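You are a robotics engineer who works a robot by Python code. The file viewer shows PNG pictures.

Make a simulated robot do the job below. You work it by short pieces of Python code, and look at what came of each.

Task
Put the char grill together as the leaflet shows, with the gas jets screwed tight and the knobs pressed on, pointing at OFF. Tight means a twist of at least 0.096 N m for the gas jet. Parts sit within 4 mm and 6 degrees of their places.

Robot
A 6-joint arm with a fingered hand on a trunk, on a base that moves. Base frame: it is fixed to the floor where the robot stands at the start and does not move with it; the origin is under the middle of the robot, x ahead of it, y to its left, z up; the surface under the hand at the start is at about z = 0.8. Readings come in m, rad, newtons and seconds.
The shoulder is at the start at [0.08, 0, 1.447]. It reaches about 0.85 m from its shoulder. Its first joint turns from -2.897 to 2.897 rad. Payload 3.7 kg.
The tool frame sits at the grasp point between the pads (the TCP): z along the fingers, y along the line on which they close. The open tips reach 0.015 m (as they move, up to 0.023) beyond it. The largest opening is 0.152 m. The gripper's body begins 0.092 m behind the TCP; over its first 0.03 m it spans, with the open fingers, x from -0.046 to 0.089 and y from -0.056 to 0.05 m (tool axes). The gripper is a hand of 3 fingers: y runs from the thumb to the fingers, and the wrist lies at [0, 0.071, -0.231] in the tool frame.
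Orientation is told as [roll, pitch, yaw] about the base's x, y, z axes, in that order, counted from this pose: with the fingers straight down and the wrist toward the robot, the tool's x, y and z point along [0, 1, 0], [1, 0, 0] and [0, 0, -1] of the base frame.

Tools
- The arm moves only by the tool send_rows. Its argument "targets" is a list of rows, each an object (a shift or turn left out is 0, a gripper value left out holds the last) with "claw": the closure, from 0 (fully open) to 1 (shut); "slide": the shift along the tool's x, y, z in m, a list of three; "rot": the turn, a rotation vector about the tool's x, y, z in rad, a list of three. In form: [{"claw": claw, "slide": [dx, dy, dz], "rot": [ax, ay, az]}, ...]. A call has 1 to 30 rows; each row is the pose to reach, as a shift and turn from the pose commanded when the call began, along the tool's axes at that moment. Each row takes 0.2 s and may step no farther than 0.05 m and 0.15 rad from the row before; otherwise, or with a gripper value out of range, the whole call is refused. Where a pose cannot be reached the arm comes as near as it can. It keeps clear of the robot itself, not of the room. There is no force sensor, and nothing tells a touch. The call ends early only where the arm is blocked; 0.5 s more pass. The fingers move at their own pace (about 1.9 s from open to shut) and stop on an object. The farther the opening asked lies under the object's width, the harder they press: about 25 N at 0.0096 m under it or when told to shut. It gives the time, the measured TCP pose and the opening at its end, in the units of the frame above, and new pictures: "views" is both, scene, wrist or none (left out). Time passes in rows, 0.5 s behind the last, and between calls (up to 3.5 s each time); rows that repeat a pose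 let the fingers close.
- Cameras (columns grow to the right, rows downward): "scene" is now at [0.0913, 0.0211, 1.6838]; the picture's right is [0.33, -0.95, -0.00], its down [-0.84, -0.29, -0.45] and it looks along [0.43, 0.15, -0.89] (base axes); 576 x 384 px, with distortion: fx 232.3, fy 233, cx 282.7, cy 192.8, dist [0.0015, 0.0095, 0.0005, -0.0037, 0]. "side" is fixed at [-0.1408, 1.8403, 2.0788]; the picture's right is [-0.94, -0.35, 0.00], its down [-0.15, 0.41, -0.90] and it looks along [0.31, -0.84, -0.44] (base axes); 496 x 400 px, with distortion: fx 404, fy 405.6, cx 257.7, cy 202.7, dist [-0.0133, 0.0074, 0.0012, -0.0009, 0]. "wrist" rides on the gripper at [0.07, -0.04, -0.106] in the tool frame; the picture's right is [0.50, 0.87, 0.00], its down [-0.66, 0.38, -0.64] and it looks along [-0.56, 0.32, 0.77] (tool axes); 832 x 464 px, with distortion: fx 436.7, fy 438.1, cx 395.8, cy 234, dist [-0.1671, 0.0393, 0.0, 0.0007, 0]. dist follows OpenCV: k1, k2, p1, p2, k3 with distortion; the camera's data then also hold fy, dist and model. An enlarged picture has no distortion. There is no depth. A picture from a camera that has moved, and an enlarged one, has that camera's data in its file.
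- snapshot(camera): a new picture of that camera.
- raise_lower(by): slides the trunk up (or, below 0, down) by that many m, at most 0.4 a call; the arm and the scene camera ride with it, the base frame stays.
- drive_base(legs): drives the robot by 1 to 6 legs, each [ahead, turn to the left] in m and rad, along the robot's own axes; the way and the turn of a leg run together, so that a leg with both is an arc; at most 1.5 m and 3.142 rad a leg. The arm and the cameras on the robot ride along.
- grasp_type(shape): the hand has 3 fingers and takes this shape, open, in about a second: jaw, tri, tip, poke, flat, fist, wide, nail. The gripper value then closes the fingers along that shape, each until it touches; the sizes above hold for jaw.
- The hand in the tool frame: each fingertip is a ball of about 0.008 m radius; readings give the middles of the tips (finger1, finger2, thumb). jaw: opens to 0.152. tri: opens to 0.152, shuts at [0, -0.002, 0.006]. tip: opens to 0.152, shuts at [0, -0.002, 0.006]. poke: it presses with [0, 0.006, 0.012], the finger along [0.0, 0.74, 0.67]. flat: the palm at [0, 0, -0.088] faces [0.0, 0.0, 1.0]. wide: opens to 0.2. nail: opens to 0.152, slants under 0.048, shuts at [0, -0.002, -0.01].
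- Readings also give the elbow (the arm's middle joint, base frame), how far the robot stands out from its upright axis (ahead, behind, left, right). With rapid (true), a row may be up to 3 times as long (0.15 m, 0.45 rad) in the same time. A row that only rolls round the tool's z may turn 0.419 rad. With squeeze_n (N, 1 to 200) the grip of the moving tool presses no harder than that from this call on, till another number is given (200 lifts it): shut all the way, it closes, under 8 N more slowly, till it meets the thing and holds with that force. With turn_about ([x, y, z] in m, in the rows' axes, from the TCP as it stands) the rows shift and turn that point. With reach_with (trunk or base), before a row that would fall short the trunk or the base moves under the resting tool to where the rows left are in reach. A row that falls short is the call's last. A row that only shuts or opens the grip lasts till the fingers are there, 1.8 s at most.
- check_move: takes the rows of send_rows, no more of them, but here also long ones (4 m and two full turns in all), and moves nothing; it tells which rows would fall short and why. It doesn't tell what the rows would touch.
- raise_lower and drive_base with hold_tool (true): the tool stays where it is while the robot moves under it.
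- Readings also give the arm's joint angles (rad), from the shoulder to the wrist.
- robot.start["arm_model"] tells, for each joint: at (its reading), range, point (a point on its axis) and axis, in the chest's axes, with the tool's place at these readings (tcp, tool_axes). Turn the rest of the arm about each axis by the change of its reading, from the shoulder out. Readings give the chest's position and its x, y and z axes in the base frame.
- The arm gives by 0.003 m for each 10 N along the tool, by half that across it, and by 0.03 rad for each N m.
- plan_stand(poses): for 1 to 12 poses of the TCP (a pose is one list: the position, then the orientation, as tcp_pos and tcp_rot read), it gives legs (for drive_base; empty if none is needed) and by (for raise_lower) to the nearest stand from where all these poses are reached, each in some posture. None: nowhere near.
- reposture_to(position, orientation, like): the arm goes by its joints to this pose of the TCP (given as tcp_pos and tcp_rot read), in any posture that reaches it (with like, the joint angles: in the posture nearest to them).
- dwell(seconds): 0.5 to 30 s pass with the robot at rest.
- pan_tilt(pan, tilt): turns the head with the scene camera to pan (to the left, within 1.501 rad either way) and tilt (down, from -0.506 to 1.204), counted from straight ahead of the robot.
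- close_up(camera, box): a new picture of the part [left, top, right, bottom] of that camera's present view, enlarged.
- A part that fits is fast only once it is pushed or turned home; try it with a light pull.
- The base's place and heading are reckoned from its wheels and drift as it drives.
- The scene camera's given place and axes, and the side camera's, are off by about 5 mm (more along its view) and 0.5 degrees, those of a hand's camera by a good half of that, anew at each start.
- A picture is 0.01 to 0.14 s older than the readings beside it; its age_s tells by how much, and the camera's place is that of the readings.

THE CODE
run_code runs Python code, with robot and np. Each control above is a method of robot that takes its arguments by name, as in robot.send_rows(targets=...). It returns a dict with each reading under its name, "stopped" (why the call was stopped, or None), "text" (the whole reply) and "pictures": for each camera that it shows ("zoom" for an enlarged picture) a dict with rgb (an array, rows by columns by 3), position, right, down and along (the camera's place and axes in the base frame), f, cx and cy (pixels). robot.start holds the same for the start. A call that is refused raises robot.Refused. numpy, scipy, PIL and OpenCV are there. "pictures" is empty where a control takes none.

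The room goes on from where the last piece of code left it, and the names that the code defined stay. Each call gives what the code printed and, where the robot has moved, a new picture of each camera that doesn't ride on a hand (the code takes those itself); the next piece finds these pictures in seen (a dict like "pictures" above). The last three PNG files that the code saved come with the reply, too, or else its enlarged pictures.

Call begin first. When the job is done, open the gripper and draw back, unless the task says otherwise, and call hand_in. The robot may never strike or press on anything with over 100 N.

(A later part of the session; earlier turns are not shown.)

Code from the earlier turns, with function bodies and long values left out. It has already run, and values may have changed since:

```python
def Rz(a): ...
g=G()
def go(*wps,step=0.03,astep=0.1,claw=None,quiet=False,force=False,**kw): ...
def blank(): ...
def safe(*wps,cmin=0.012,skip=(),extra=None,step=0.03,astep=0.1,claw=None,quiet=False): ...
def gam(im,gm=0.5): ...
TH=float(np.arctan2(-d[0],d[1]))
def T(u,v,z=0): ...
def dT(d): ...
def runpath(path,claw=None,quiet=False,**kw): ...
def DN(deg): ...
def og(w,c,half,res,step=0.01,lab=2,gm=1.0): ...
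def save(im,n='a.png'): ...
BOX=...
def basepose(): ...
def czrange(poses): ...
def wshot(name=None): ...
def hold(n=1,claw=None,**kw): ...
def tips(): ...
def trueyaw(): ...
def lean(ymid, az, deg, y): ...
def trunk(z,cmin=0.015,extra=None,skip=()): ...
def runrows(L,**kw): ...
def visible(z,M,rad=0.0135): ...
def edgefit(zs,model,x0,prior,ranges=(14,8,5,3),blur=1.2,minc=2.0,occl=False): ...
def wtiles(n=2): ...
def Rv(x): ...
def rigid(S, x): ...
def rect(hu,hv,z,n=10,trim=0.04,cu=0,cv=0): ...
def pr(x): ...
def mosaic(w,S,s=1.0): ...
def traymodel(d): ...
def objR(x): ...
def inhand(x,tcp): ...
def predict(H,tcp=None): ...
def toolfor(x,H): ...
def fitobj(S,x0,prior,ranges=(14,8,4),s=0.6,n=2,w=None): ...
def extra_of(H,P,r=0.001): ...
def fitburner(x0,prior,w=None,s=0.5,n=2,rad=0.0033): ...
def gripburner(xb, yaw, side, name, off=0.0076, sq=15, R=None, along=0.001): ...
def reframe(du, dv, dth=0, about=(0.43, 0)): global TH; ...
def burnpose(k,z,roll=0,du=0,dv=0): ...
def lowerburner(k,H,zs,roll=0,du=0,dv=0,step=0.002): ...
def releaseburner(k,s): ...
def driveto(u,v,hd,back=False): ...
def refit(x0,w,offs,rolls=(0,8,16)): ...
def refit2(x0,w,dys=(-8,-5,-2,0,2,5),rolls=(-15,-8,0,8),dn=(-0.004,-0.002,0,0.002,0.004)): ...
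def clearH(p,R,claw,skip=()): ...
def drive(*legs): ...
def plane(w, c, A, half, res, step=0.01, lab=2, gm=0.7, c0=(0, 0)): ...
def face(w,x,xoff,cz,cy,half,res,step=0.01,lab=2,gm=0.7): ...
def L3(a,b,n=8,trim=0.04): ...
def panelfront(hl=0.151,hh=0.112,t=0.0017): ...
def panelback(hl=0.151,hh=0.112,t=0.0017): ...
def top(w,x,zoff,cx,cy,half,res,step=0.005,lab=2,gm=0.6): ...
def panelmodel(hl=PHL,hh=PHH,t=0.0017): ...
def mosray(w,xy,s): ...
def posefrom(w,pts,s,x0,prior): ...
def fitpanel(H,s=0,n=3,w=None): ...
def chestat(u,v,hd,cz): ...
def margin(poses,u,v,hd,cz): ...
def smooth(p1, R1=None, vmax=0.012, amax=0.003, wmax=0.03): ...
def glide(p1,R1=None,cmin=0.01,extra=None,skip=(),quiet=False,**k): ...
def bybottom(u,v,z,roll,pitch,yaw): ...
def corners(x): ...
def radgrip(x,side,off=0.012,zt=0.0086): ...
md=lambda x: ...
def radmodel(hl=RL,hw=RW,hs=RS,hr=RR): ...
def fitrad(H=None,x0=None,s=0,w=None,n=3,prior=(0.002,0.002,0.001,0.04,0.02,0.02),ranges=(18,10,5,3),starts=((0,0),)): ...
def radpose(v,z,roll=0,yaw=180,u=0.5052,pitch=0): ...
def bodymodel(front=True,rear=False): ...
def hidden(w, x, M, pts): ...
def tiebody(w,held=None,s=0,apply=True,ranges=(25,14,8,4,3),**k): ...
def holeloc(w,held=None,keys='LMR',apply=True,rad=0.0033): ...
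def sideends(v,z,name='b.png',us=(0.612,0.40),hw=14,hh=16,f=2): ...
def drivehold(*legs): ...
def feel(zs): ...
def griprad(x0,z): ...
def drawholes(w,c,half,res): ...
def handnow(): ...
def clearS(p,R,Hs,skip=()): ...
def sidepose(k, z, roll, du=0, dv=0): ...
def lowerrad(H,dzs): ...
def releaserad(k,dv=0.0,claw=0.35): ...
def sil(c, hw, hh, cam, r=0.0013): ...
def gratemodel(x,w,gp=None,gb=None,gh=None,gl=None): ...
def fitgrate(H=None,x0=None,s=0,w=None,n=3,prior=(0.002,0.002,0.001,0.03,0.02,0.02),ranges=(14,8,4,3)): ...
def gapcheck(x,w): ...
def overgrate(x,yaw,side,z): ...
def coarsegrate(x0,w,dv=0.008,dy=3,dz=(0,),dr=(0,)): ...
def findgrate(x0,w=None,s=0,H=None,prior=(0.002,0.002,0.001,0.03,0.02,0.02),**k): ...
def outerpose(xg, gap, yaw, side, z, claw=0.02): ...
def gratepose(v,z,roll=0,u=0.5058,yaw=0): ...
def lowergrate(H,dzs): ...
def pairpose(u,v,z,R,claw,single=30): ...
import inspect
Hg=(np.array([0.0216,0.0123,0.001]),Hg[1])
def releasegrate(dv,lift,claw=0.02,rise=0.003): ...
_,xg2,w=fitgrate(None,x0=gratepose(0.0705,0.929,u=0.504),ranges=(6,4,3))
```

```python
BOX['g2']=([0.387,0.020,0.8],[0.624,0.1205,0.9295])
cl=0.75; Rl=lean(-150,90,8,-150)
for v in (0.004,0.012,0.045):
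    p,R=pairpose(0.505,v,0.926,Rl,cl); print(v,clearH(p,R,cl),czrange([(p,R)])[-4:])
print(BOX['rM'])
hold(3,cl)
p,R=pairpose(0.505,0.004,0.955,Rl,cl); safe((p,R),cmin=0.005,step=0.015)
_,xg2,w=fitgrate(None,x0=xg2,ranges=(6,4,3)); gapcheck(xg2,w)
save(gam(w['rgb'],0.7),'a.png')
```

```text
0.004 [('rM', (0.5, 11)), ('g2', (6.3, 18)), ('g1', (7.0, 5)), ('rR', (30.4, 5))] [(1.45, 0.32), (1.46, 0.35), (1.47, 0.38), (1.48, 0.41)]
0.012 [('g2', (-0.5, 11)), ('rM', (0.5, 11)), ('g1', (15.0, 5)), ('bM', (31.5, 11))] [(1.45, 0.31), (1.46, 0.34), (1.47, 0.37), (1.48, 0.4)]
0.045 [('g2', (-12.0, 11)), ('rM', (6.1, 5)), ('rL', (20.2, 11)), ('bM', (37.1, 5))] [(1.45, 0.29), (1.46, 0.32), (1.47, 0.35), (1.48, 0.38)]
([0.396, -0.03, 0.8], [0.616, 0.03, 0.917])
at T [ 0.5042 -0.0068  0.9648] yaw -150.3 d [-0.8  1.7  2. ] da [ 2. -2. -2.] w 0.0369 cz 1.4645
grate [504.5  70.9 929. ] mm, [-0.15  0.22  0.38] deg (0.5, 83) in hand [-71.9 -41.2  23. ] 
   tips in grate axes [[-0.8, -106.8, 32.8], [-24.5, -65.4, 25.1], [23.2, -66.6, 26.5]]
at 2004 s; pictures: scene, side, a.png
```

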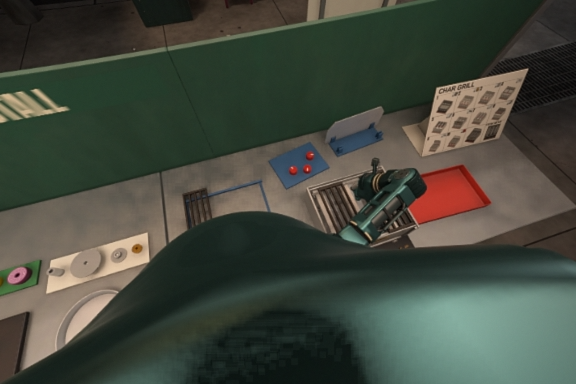

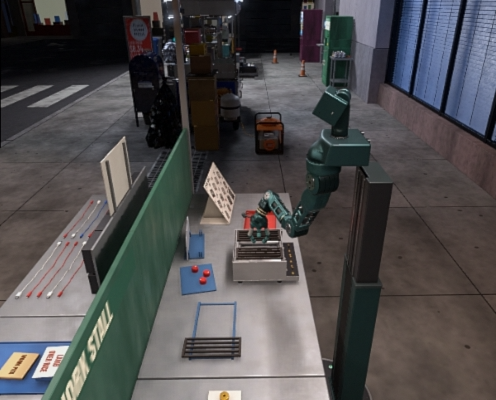

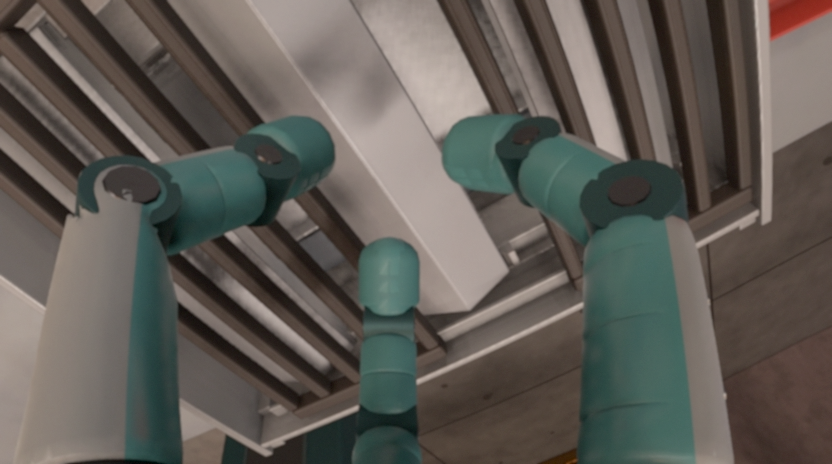

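```python
runpath(smooth(*pairpose(0.505,0.006,0.9285,Rl,cl),vmax=0.004,amax=0.001),quiet=True); g.free=False
wshot(); print('give',(dT(g.cp-g.p)*1000).round(1))
runpath(smooth(*pairpose(0.505,0.010,0.9262,Rl,cl),vmax=0.002,amax=0.001),quiet=True)
runpath(smooth(*pairpose(0.505,0.025,0.9255,Rl,cl),vmax=0.002,amax=0.001),quiet=True)
_,xg2,w=findgrate(gratepose(0.083,0.929,u=0.5045),dv=0.006,dy=1); gapcheck(xg2,w); print('give',(dT(g.cp-g.p)*1000).round(1))
runpath(smooth(*pairpose(0.505,0.037,0.9255,Rl,cl),vmax=0.002,amax=0.001),quiet=True)
xg2[1]+=0.012
_,xg2,w=findgrate(xg2,dv=0.005,dy=1,s=0.6); gapcheck(xg2,w); print('give',(dT(g.cp-g.p)*1000).round(1))
```

```text
give [ 0.2 -0.8  0.2]
grate [501.4  84.7 929. ] mm, [ 0.88 -0.39 -1.49] deg (0.73, 78) in hand [-66.4 -34.7  -3.7] 
   tips in grate axes [[5.7, -102.2, 7.3], [-18.3, -63.6, 0.0], [28.3, -61.4, -0.0]]
give [-0.4 -2.3  2.6]
grate [499.7  96.7 928.6] mm, [ 0.7  -0.36 -1.46] deg (0.59, 79) in hand [-67.1 -33.9  -4.5] 
   tips in grate axes [[6.9, -102.6, 6.1], [-17.9, -62.4, 0.4], [29.5, -61.6, -1.0]]
give [-0.9 -2.7  1.3]
at 2012 s; pictures: scene, side, a.png
```

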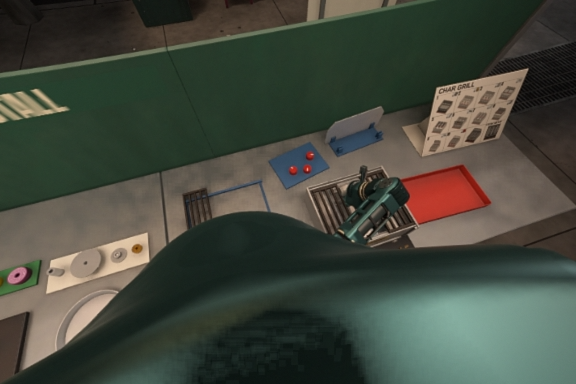

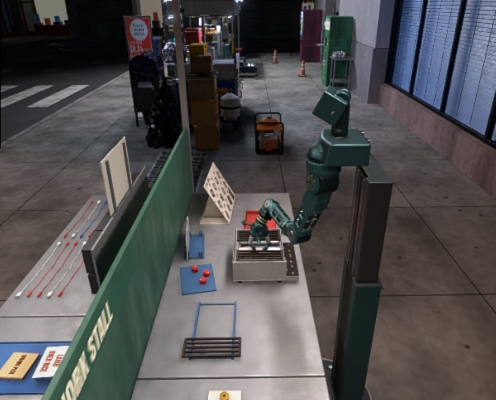

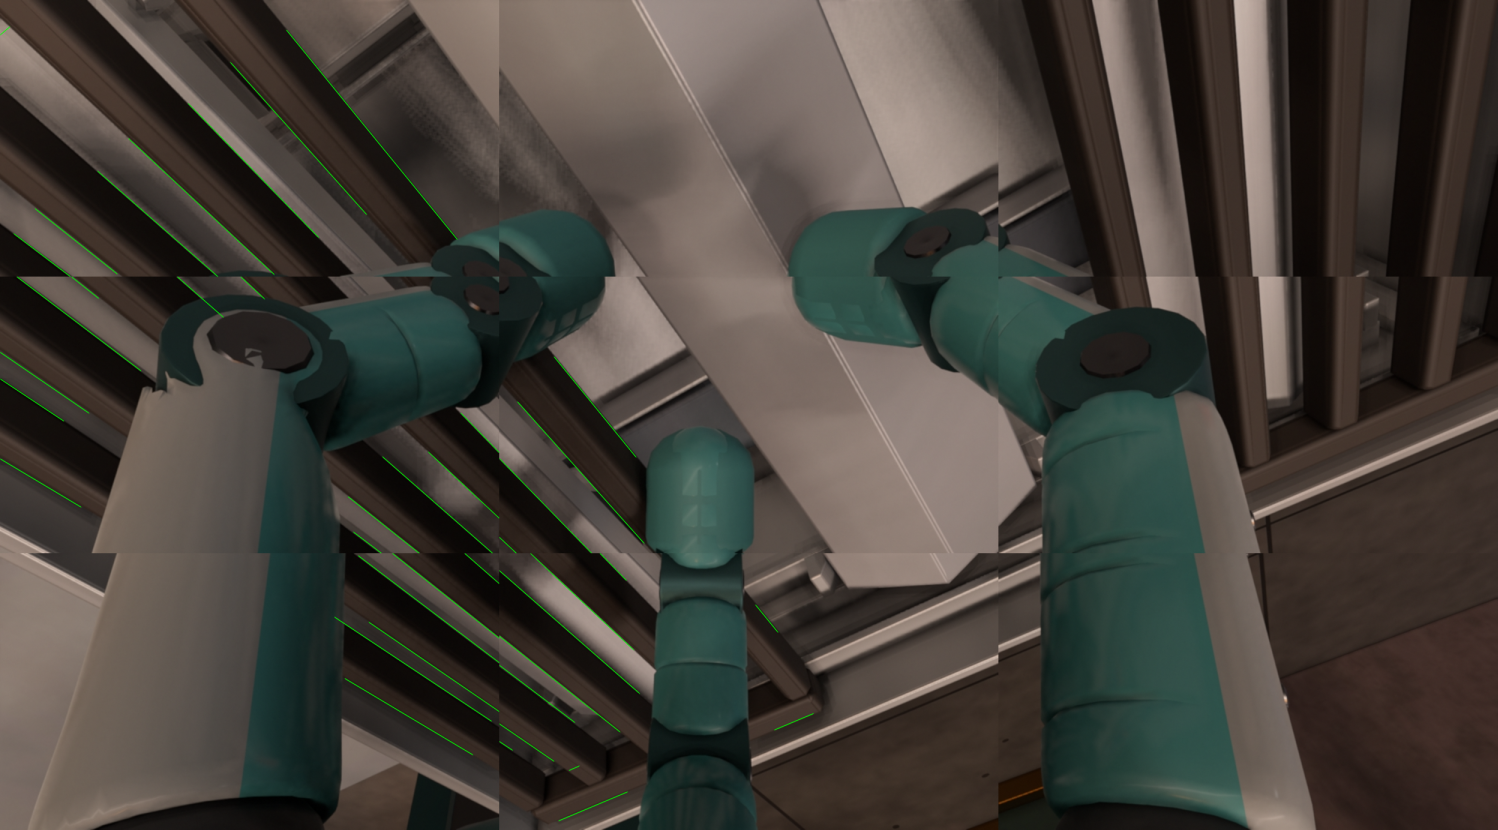

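```python
for v in (0.040,0.0425):
    runpath(smooth(*pairpose(0.505,v,0.9255,Rl,cl),vmax=0.001,amax=0.001),quiet=True)
    xg2[1]+=0.002; xg2[0]=0.5045
    _,xg2,w=fitgrate(None,x0=xg2,ranges=(6,4,3),prior=(0.0005,0.002,0.001,0.01,0.01,0.02)); print(v,'give',(dT(g.cp-g.p)*1000).round(1))
runpath(smooth(*pairpose(0.505,0.034,0.9265,Rl,cl),vmax=0.002,amax=0.001),quiet=True); g.free=True
go((g.p+[0,0,0.03],None),step=0.006,quiet=True)
safe((T(0.505,0.09,0.985),DN(-150)),claw=0.02,quiet=True); hold(3,0.02)
_,xg2,w=findgrate(gratepose(0.1,0.929,u=0.5045),dv=0.005,dy=1.5,s=0.6)
sideends(0.09,0.93,us=(0.612,0.388))
```

```text
grate [506.1  99.8 927.8] mm, [ 1.06 -0.58 -1.55] deg (0.43, 76) in hand [-64.4 -39.3  -3.8] 
0.04 give [-0.4 -2.9  1.3]
grate [506.6 102.9 927.7] mm, [ 1.38 -0.56 -1.56] deg (0.49, 77) in hand [-64.9 -39.5  -3.4] 
0.0425 give [ 0.2 -2.7  1.6]
grate [503.5 102.6 929.7] mm, [ 0.11  0.09 -1.13] deg (0.06, 120) in hand [-11.9  -5.6  54.8]
at 2019 s; pictures: scene, side, a.png, b.png
```

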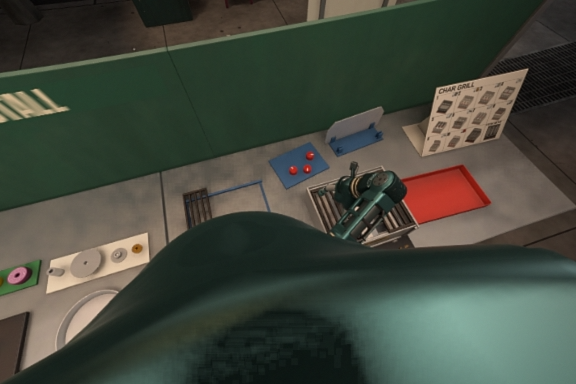

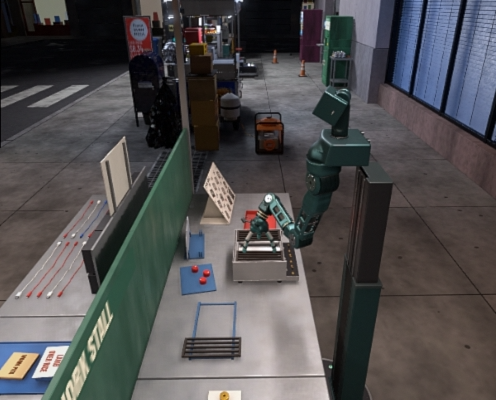

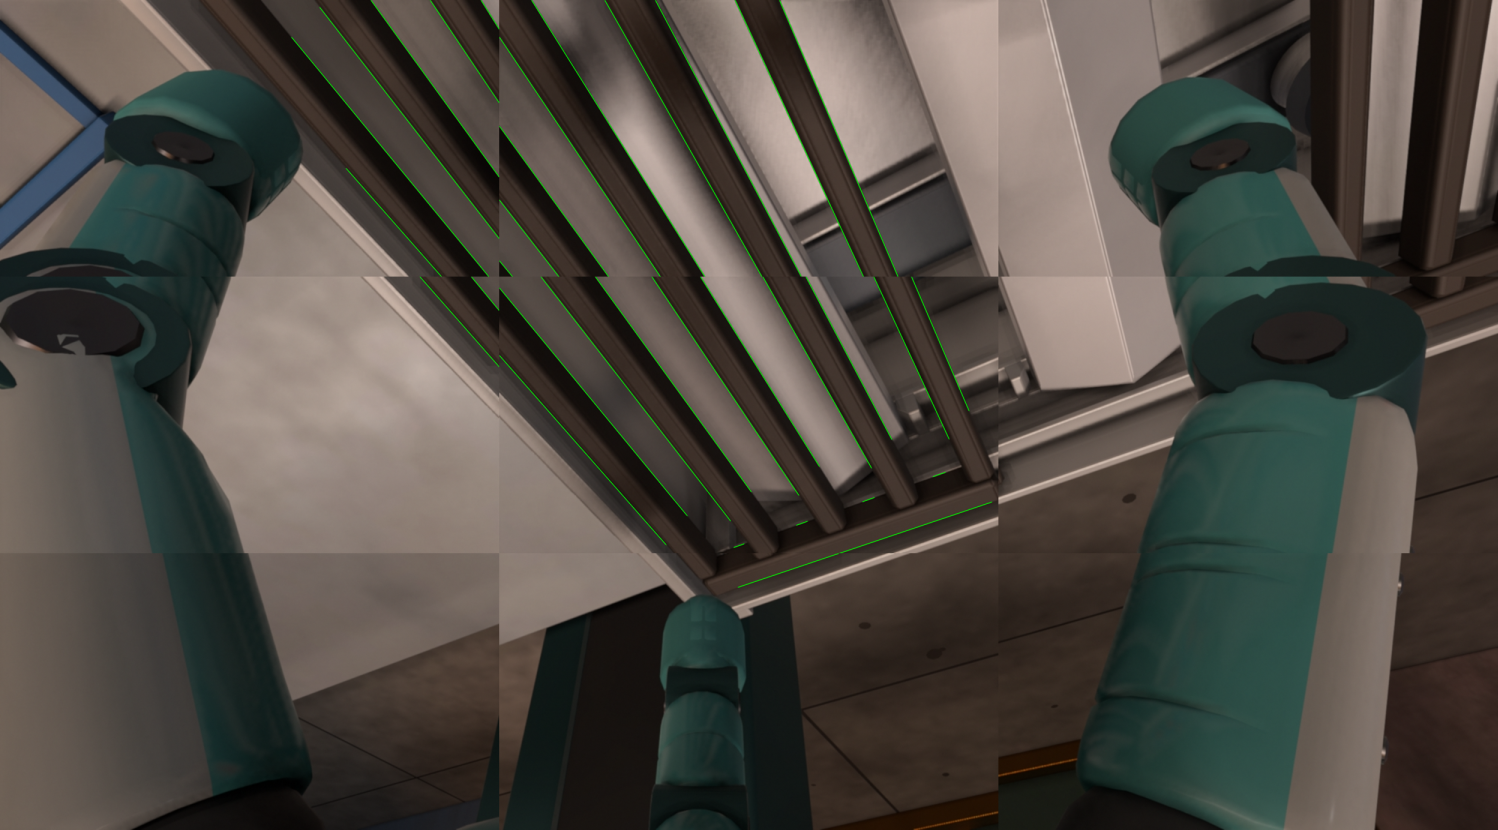

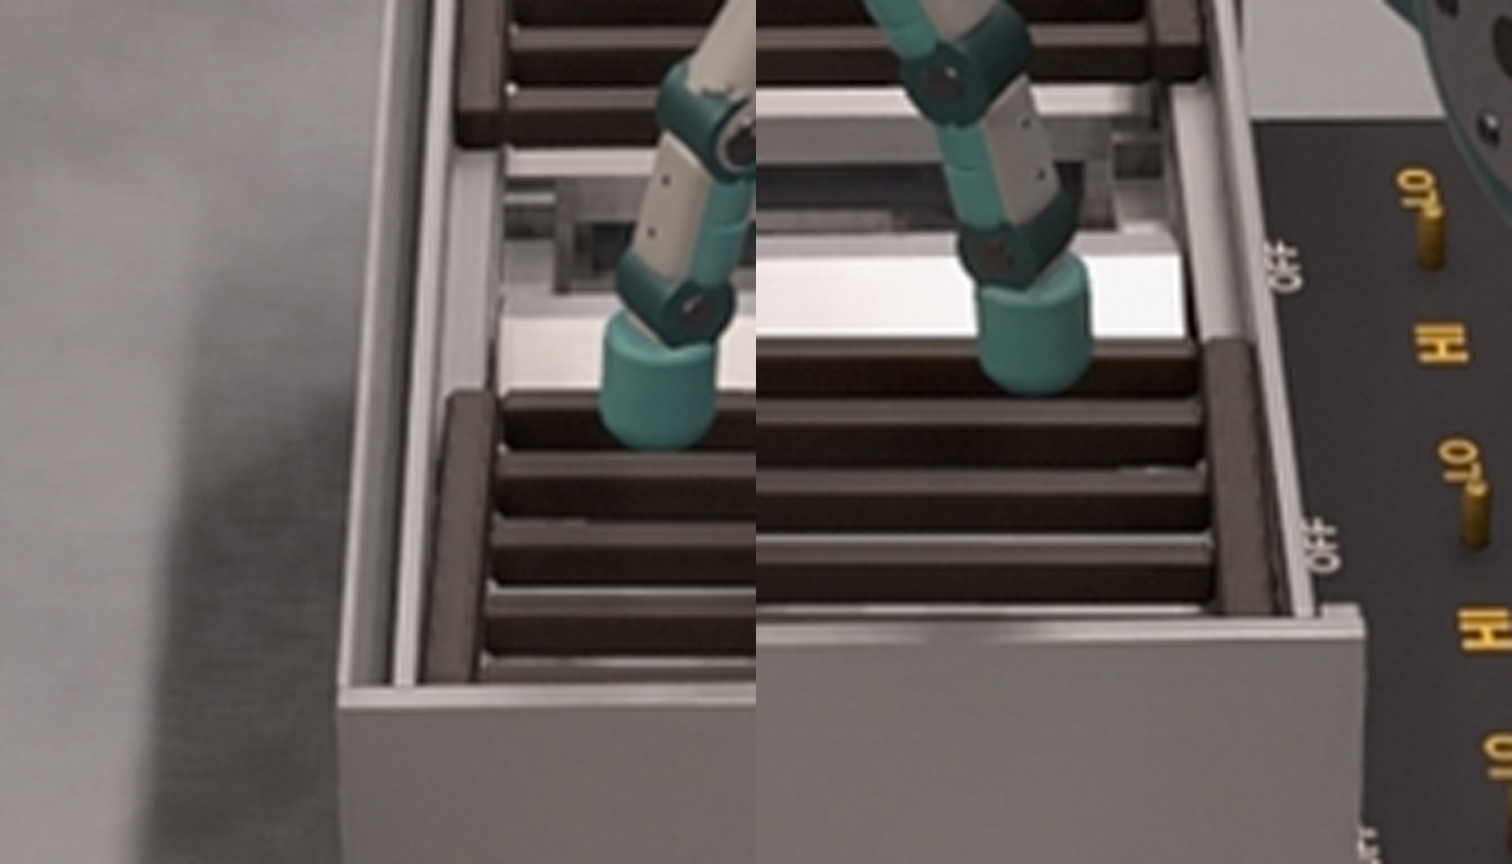

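```python
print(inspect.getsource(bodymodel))
safe((T(0.52,0.03,1.06),DN(-150)),quiet=True)
w=wtiles(3)
xb=tiebody(w,apply=False,s=0.6)
_,xg2,w=findgrate(xg2,w=w,dv=0.004,dy=1,prior=(0.002,0.002,0.0002,0.003,0.003,0.02))
_,xg1,w=findgrate(gratepose(-0.1018,0.929,u=0.5045),w=w,dv=0.004,dy=1,prior=(0.002,0.002,0.0002,0.003,0.003,0.02))
save(og(w,(0.505,0.0,0.929),0.17,0.00022,gm=0.7),'b.png')
```

```text
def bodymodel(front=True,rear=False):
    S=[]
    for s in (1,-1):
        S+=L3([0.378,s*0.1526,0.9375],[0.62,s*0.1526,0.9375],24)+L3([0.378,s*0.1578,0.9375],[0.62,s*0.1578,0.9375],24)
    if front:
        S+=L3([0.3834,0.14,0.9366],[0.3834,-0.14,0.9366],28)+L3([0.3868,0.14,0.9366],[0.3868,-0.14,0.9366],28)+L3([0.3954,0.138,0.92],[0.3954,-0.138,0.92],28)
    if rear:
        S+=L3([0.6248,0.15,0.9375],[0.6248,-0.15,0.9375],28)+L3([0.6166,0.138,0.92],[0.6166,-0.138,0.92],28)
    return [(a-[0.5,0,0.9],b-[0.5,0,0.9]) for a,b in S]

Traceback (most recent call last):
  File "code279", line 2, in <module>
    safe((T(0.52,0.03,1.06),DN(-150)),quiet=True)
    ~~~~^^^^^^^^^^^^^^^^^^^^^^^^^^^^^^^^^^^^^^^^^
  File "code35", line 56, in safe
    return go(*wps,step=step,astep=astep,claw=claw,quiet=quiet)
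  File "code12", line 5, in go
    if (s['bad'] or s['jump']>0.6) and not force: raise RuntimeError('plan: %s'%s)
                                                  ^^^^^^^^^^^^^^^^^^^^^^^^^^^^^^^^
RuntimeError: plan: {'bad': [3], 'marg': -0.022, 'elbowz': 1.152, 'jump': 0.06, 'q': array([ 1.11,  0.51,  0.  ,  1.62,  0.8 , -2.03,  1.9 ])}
at 2019 s; pictures: none, as the robot has not moved
```

```python
safe((T(0.53,0.04,1.025),DN(-150)),quiet=True)
w=wtiles(3)
xb=tiebody(w,apply=False,s=0.6)
_,xg2,w=findgrate(xg2,w=w,dv=0.004,dy=1,prior=(0.002,0.002,0.0002,0.003,0.003,0.02))
_,xg1,w=findgrate(gratepose(-0.1018,0.929,u=0.5045),w=w,dv=0.004,dy=1,prior=(0.002,0.002,0.0002,0.003,0.003,0.02))
save(og(w,(0.505,0.0,0.929),0.17,0.00022,gm=0.7),'b.png')
```

```text
body [499.6   1.7 899.5] mm, [0.05 0.01 0.16] deg (0.5, 117) sd [0.1 0.2 0.1 1.5 0.9 1.1]
grate [503.9 102.5 929.6] mm, [ 0.14  0.12 -1.08] deg (0.46, 147) in hand [-67.5  -8.6  95.3] 
grate [505.8 -99.8 930.2] mm, [0.05 0.   0.25] deg (0.46, 33) in hand [108.7  90.8  94.7]
at 2020 s; pictures: scene, side, a.png, b.png
```

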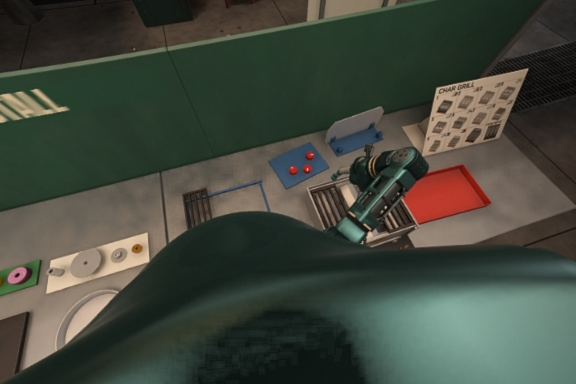

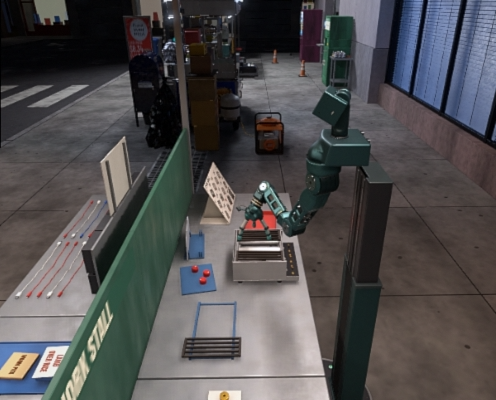

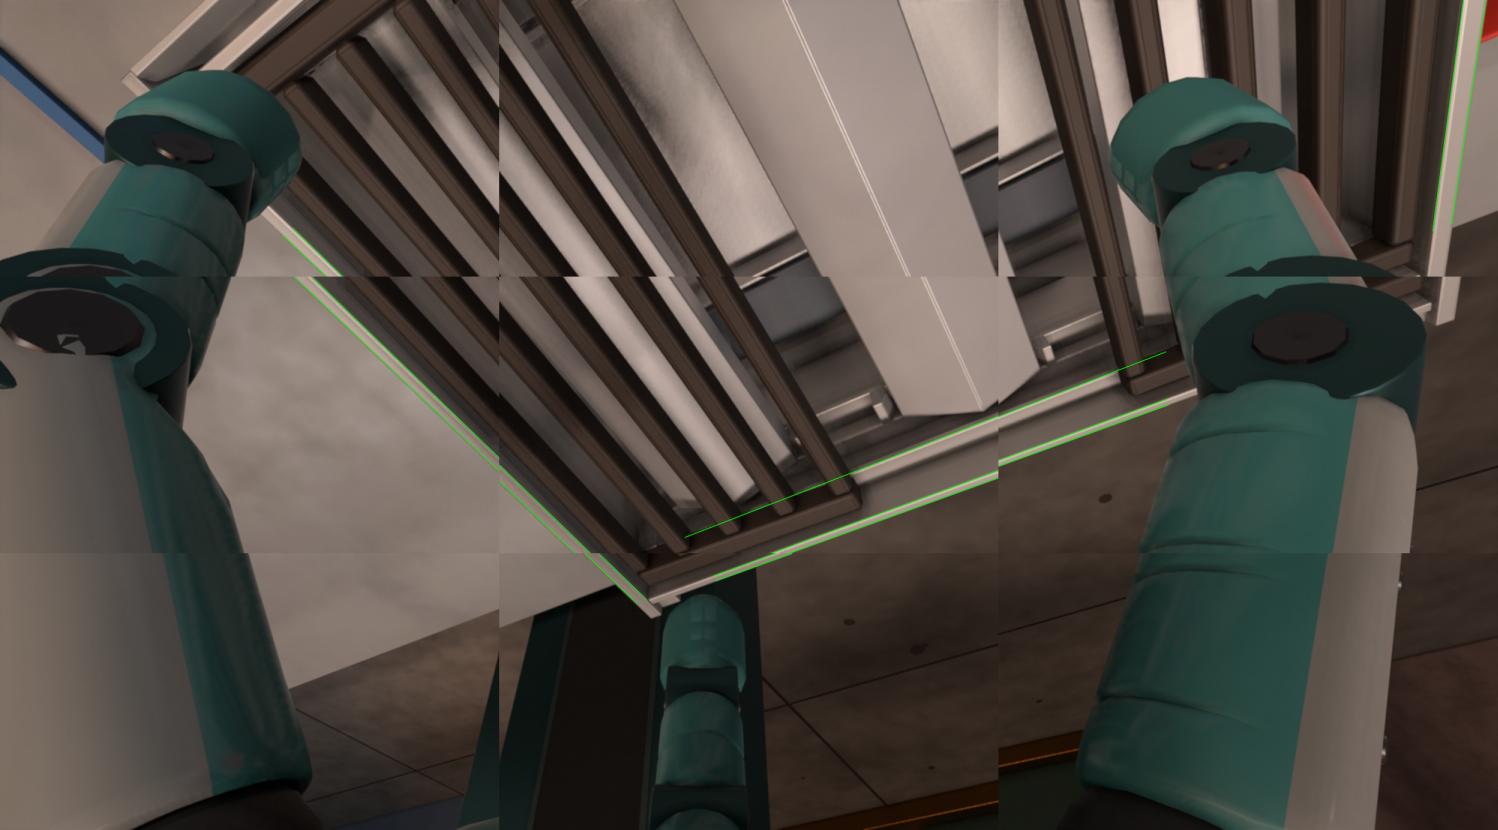

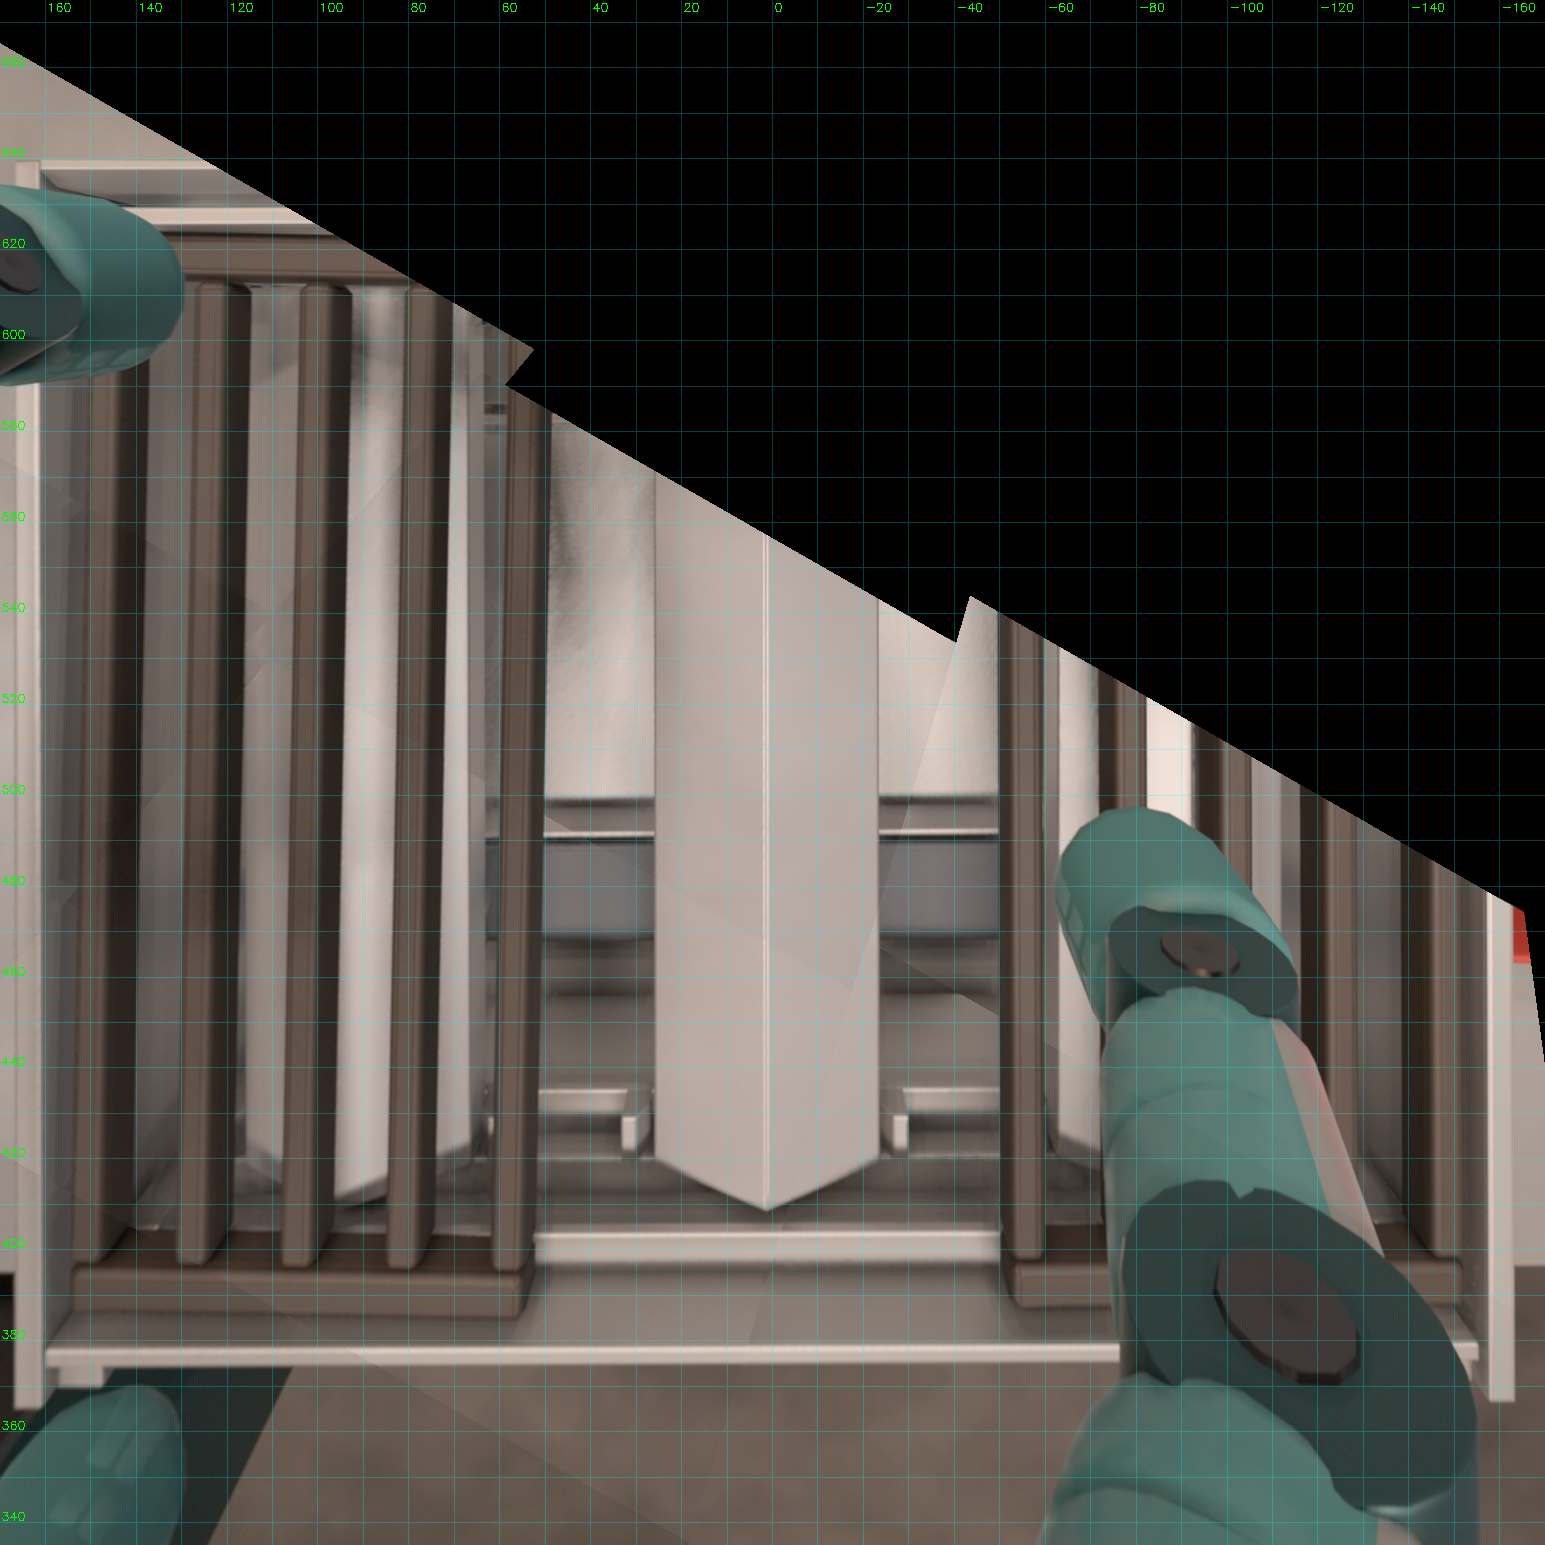

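```python
reframe(xb[0]-0.5,xb[1],np.degrees(xb[5]),about=(0.5,0))
BOX['g2']=([0.387,0.049,0.8],[0.624,0.1526,0.9295])
hold(3,cl)
p,R=pairpose(0.565,0.028,0.96,Rl,cl); safe((p,R),cmin=0.005,step=0.015,quiet=True)
print(clearH(*pairpose(0.565,0.030,0.9255,Rl,cl),cl))
runpath(smooth(*pairpose(0.565,0.030,0.9255,Rl,cl),vmax=0.004,amax=0.001),quiet=True); g.free=False
wshot(); print('give',(dT(g.cp-g.p)*1000).round(1))
xg2=gratepose(0.1009,0.929,u=0.5045,yaw=-1.2)
for v in (0.037,0.040,0.042,0.044):
    runpath(smooth(*pairpose(0.565,v,0.9255,Rl,cl),vmax=0.0015,amax=0.001),quiet=True)
    _,xg2,w=fitgrate(None,x0=xg2,ranges=(8,6,4,3),prior=(0.0005,0.002,0.001,0.01,0.01,0.02)); print(v,'give',(dT(g.cp-g.p)*1000).round(1))
    if dT(g.cp-g.p)[1]<-0.004: break
runpath(smooth(*pairpose(0.565,0.032,0.9265,Rl,cl),vmax=0.002,amax=0.001),quiet=True); g.free=True
go((g.p+[0,0,0.03],None),step=0.006,quiet=True)
safe((T(0.55,0.04,1.0),DN(-150)),claw=0.02,quiet=True);safe((T(0.55,0.04,1.025),DN(-150)),quiet=True); hold(2,0.02)
w=wtiles(3)
xb=tiebody(w,apply=False)
_,xg2,w=findgrate(gratepose(0.102,0.929,u=0.5045),w=w,dv=0.004,dy=1,prior=(0.002,0.002,0.0002,0.003,0.003,0.02))
_,xg1,w=findgrate(gratepose(-0.1018,0.929,u=0.5045),w=w,dv=0.004,dy=1,prior=(0.002,0.002,0.0002,0.003,0.003,0.02))
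save(og(w,(0.505,0.0,0.929),0.17,0.00022,gm=0.7),'b.png')
```

```text
[('rM', (-0.0, 17)), ('g2', (7.5, 12)), ('wallB', (17.6, 19)), ('ledge3', (22.1, 18))]
give [-0.5  1.   0. ]
grate [504.2 101.5 928.1] mm, [ 1.29 -0.72 -1.66] deg (0.66, 89) in hand [-97.8  14.7  -3.8] 
0.037 give [ 0.6 -0.3  2.1]
grate [504.5 103.3 927.8] mm, [ 1.45 -0.61 -1.52] deg (0.52, 89) in hand [-96.9  14.5  -3.3] 
0.04 give [ 0.3 -0.6  2.3]
grate [504.2 104.  927.9] mm, [ 1.34 -0.66 -1.04] deg (0.56, 88) in hand [-97.6  15.4  -3.1] 
0.042 give [ 1.1 -2.1  2.6]
grate [504.1 106.  927.4] mm, [ 1.43 -0.62 -0.42] deg (0.65, 87) in hand [-96.8  15.2  -2.7] 
0.044 give [ 0.6 -1.4  2.6]
body [501.1   0.  898.5] mm, [ 0.15 -0.02 -0.12] deg (0.5, 119) sd [0.1 0.2 0.1 1.7 1.  1.1]
grate [505.8 104.4 929.1] mm, [ 0.17  0.27 -0.01] deg (0.48, 148) in hand [-78.1   6.   95.9] 
grate [ 504.5 -103.9  927.9] mm, [ 0.01 -0.04 -0.08] deg (0.08, 39) in hand [101.6 111.3  97.2]
at 2039 s; pictures: scene, side, b.png
```

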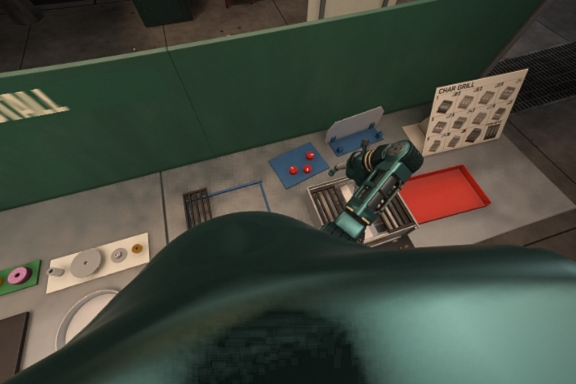

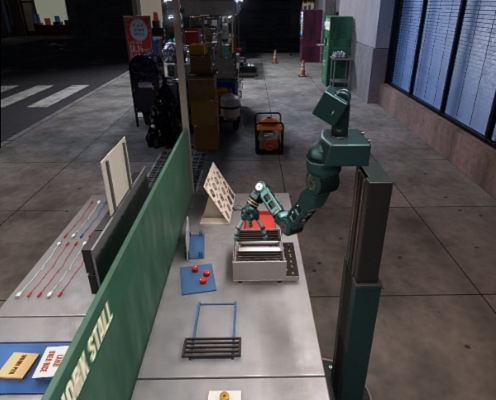

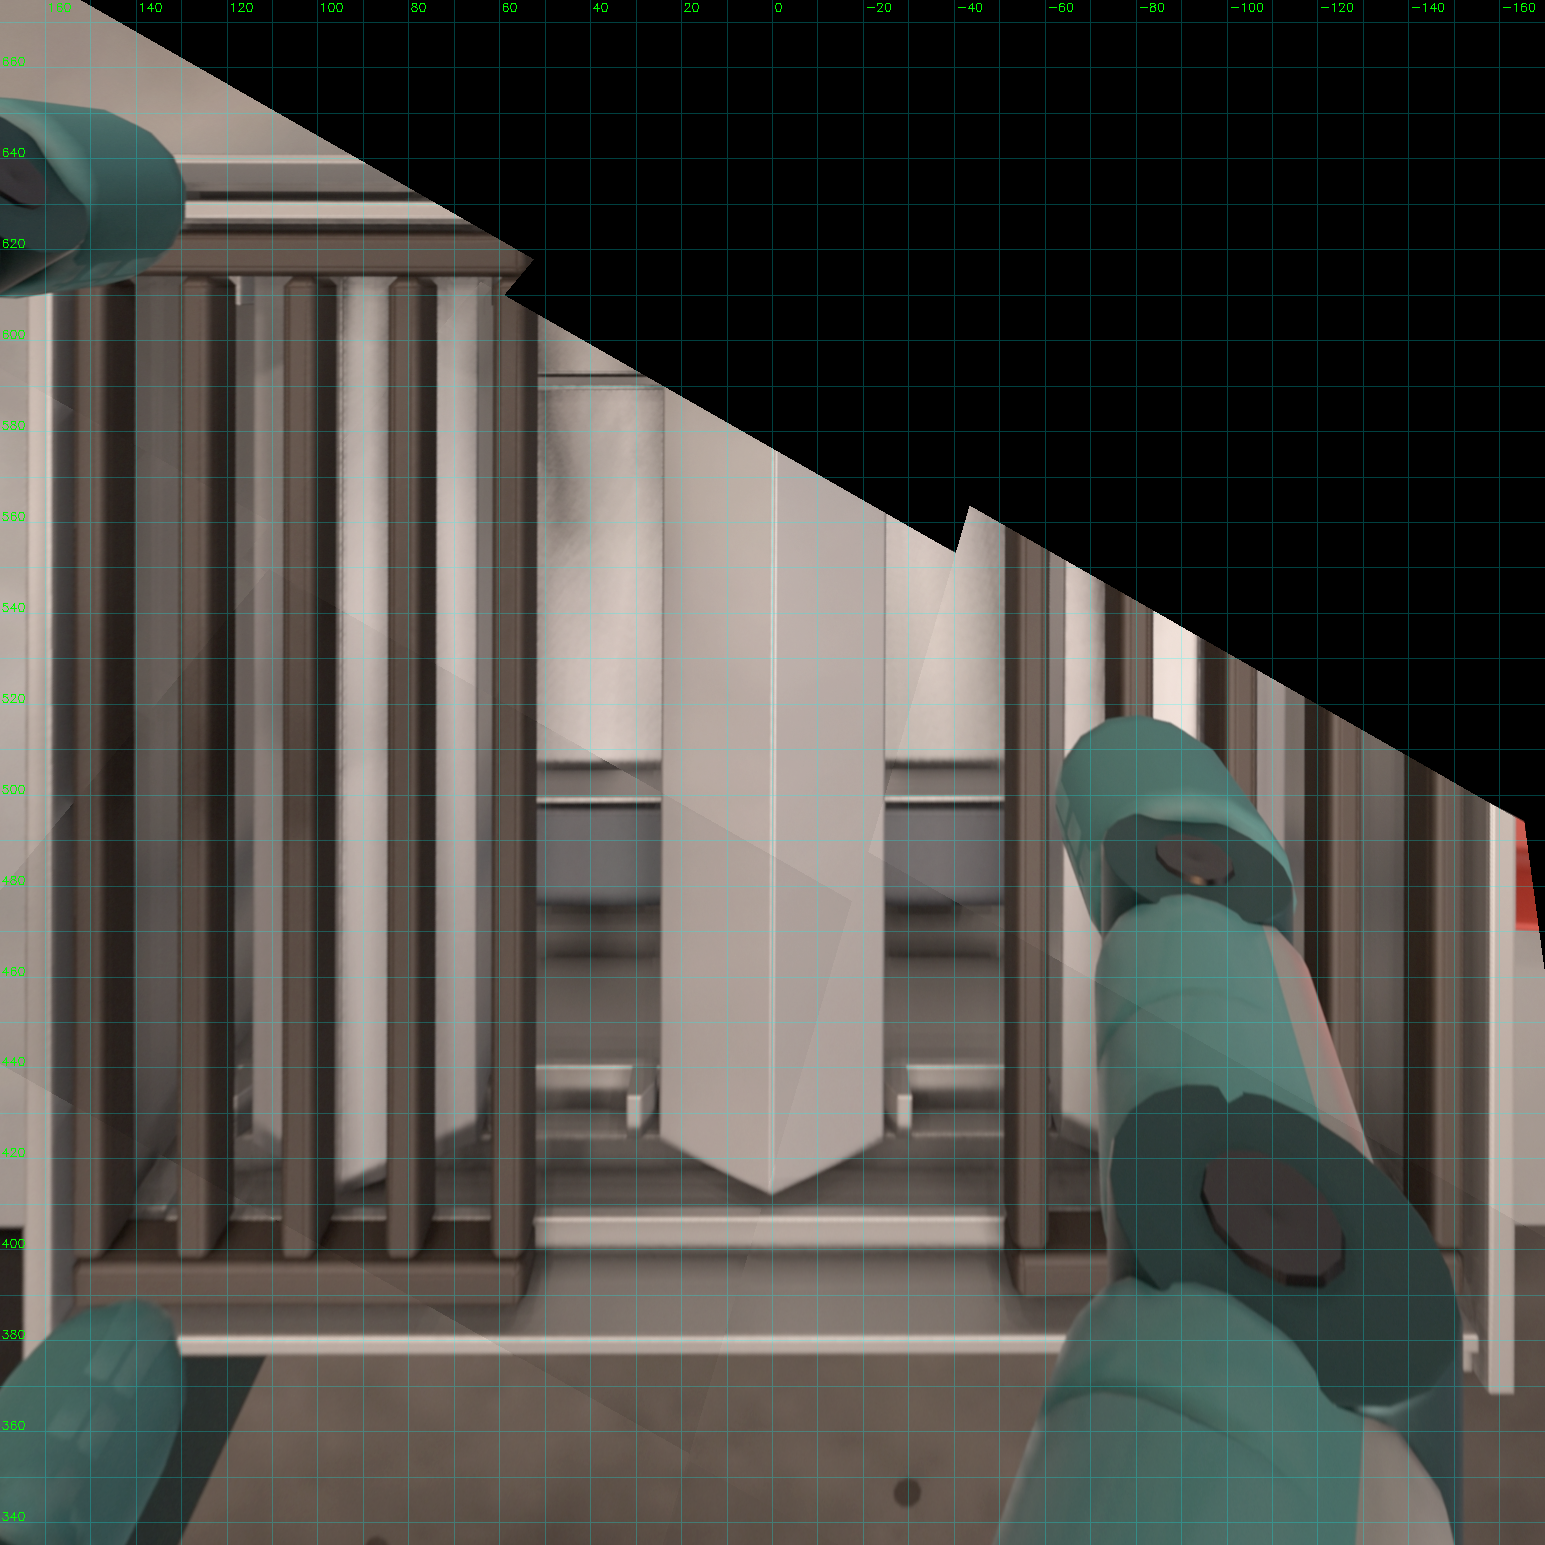

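```python
BOX['g2']=([0.387,0.054,0.8],[0.624,0.154,0.9295]); BOX['g1']=([0.387,-0.154,0.8],[0.624,-0.053,0.9295])
x3=gratepose(0.590,0.8205,u=0.706)
print(basepose())
for yaw,side in [(-150,90),(-90,-90),(-30,90)]:
    pk=outerpose(x3,0.025,yaw,side,0.8203); pku=(pk[0]+[0,0,0.04],pk[1])
    print(yaw,'pick',czrange([pk,pku]))
for v in (0.5,0.47,0.44):
    pl=outerpose(gratepose(v,0.82,u=0.706),0.025,-90,-90,0.8203); print(v,'-90',czrange([pl,(pl[0]+[0,0,0.04],pl[1])]))
    pl=outerpose(gratepose(v,0.82,u=0.706),0.025,-150,90,0.8203); print(v,'-150',czrange([pl,(pl[0]+[0,0,0.15],pl[1])]))
blank()
```

```text
(array([0.1872, 0.3904]), np.float64(-0.8335308054559196))
-150 pick []
-90 pick [(1.2, 0.04), (1.21, 0.06), (1.22, 0.08), (1.23, 0.11), (1.24, 0.13), (1.25, 0.15), (1.26, 0.18), (1.27, 0.2), (1.28, 0.22), (1.29, 0.25), (1.3, 0.27), (1.31, 0.3), (1.32, 0.33), (1.33, 0.35), (1.34, 0.38), (1.35, 0.41), (1.36, 0.44), (1.37, 0.46), (1.38, 0.49), (1.39, 0.52), (1.4, 0.55), (1.41, 0.59), (1.42, 0.52), (1.43, 0.44), (1.44, 0.34), (1.45, 0.21)]
-30 pick []
0.5 -90 [(1.26, 0.04), (1.27, 0.06), (1.28, 0.08), (1.29, 0.11), (1.3, 0.13), (1.31, 0.16), (1.32, 0.18), (1.33, 0.21), (1.34, 0.23), (1.35, 0.26), (1.36, 0.29), (1.37, 0.32), (1.38, 0.34), (1.39, 0.37), (1.4, 0.4), (1.41, 0.43), (1.42, 0.46), (1.43, 0.5), (1.44, 0.48), (1.45, 0.39), (1.46, 0.28), (1.47, 0.09)]
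0.5 -150 [(1.31, 0.04), (1.32, 0.04), (1.33, 0.05), (1.34, 0.05), (1.35, 0.06), (1.36, 0.06), (1.37, 0.07), (1.38, 0.07), (1.39, 0.08), (1.4, 0.09), (1.41, 0.09), (1.42, 0.1), (1.43, 0.1), (1.44, 0.11), (1.45, 0.12), (1.46, 0.12), (1.47, 0.13), (1.48, 0.14)]
0.47 -90 [(1.28, 0.04), (1.29, 0.07), (1.3, 0.09), (1.31, 0.11), (1.32, 0.14), (1.33, 0.16), (1.34, 0.19), (1.35, 0.22), (1.36, 0.24), (1.37, 0.27), (1.38, 0.3), (1.39, 0.33), (1.4, 0.36), (1.41, 0.39), (1.42, 0.42), (1.43, 0.45), (1.44, 0.48), (1.45, 0.4), (1.46, 0.28), (1.47, 0.1)]
0.47 -150 [(1.25, 0.04), (1.26, 0.05), (1.27, 0.05), (1.28, 0.06), (1.29, 0.07), (1.3, 0.07), (1.31, 0.08), (1.32, 0.09), (1.33, 0.1), (1.34, 0.1), (1.35, 0.11), (1.36, 0.12), (1.37, 0.13), (1.38, 0.13), (1.39, 0.14), (1.4, 0.15), (1.41, 0.15), (1.42, 0.16), (1.43, 0.17), (1.44, 0.18), (1.45, 0.19), (1.46, 0.19), (1.47, 0.2), (1.48, 0.21)]
0.44 -90 [(1.3, 0.05), (1.31, 0.07), (1.32, 0.1), (1.33, 0.12), (1.34, 0.15), (1.35, 0.18), (1.36, 0.2), (1.37, 0.23), (1.38, 0.26), (1.39, 0.29), (1.4, 0.32), (1.41, 0.35), (1.42, 0.38), (1.43, 0.41), (1.44, 0.44), (1.45, 0.38), (1.46, 0.26), (1.47, 0.04)]
0.44 -150 [(1.25, 0.03), (1.26, 0.06), (1.27, 0.09), (1.28, 0.1), (1.29, 0.11), (1.3, 0.12), (1.31, 0.13), (1.32, 0.14), (1.33, 0.15), (1.34, 0.16), (1.35, 0.16), (1.36, 0.17), (1.37, 0.18), (1.38, 0.19), (1.39, 0.2), (1.4, 0.21), (1.41, 0.22), (1.42, 0.23), (1.43, 0.24), (1.44, 0.25), (1.45, 0.26), (1.46, 0.27), (1.47, 0.28), (1.48, 0.29)]
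at 2039 s; pictures: a.png
```

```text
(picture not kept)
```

```python
safe((T(0.62,0.25,1.02),DN(-150)),(T(0.68,0.40,1.0),DN(-140)),quiet=True)
trunk(1.40)
safe((T(0.706,0.52,0.93),DN(-100)),quiet=True)
safe(outerpose(x3,0.025,-90,-90,0.87))
_,x3,w=findgrate(x3,s=0.6)
```

```text
chest 1.4016 tcp [0.6809 0.4002 0.9364]
at T [0.7051 0.5685 0.8696] yaw -90.3 d [-0.9 -0.1 -0.4] da [ 1.  2. -5.] w 0.1491 cz 1.4017
grate [707.2 587.7 821.9] mm, [-0.05 -0.05  0.08] deg (0.26, 117) in hand [  2.  -19.2  47.4]
at 2048 s; pictures: scene, side, a.png
```

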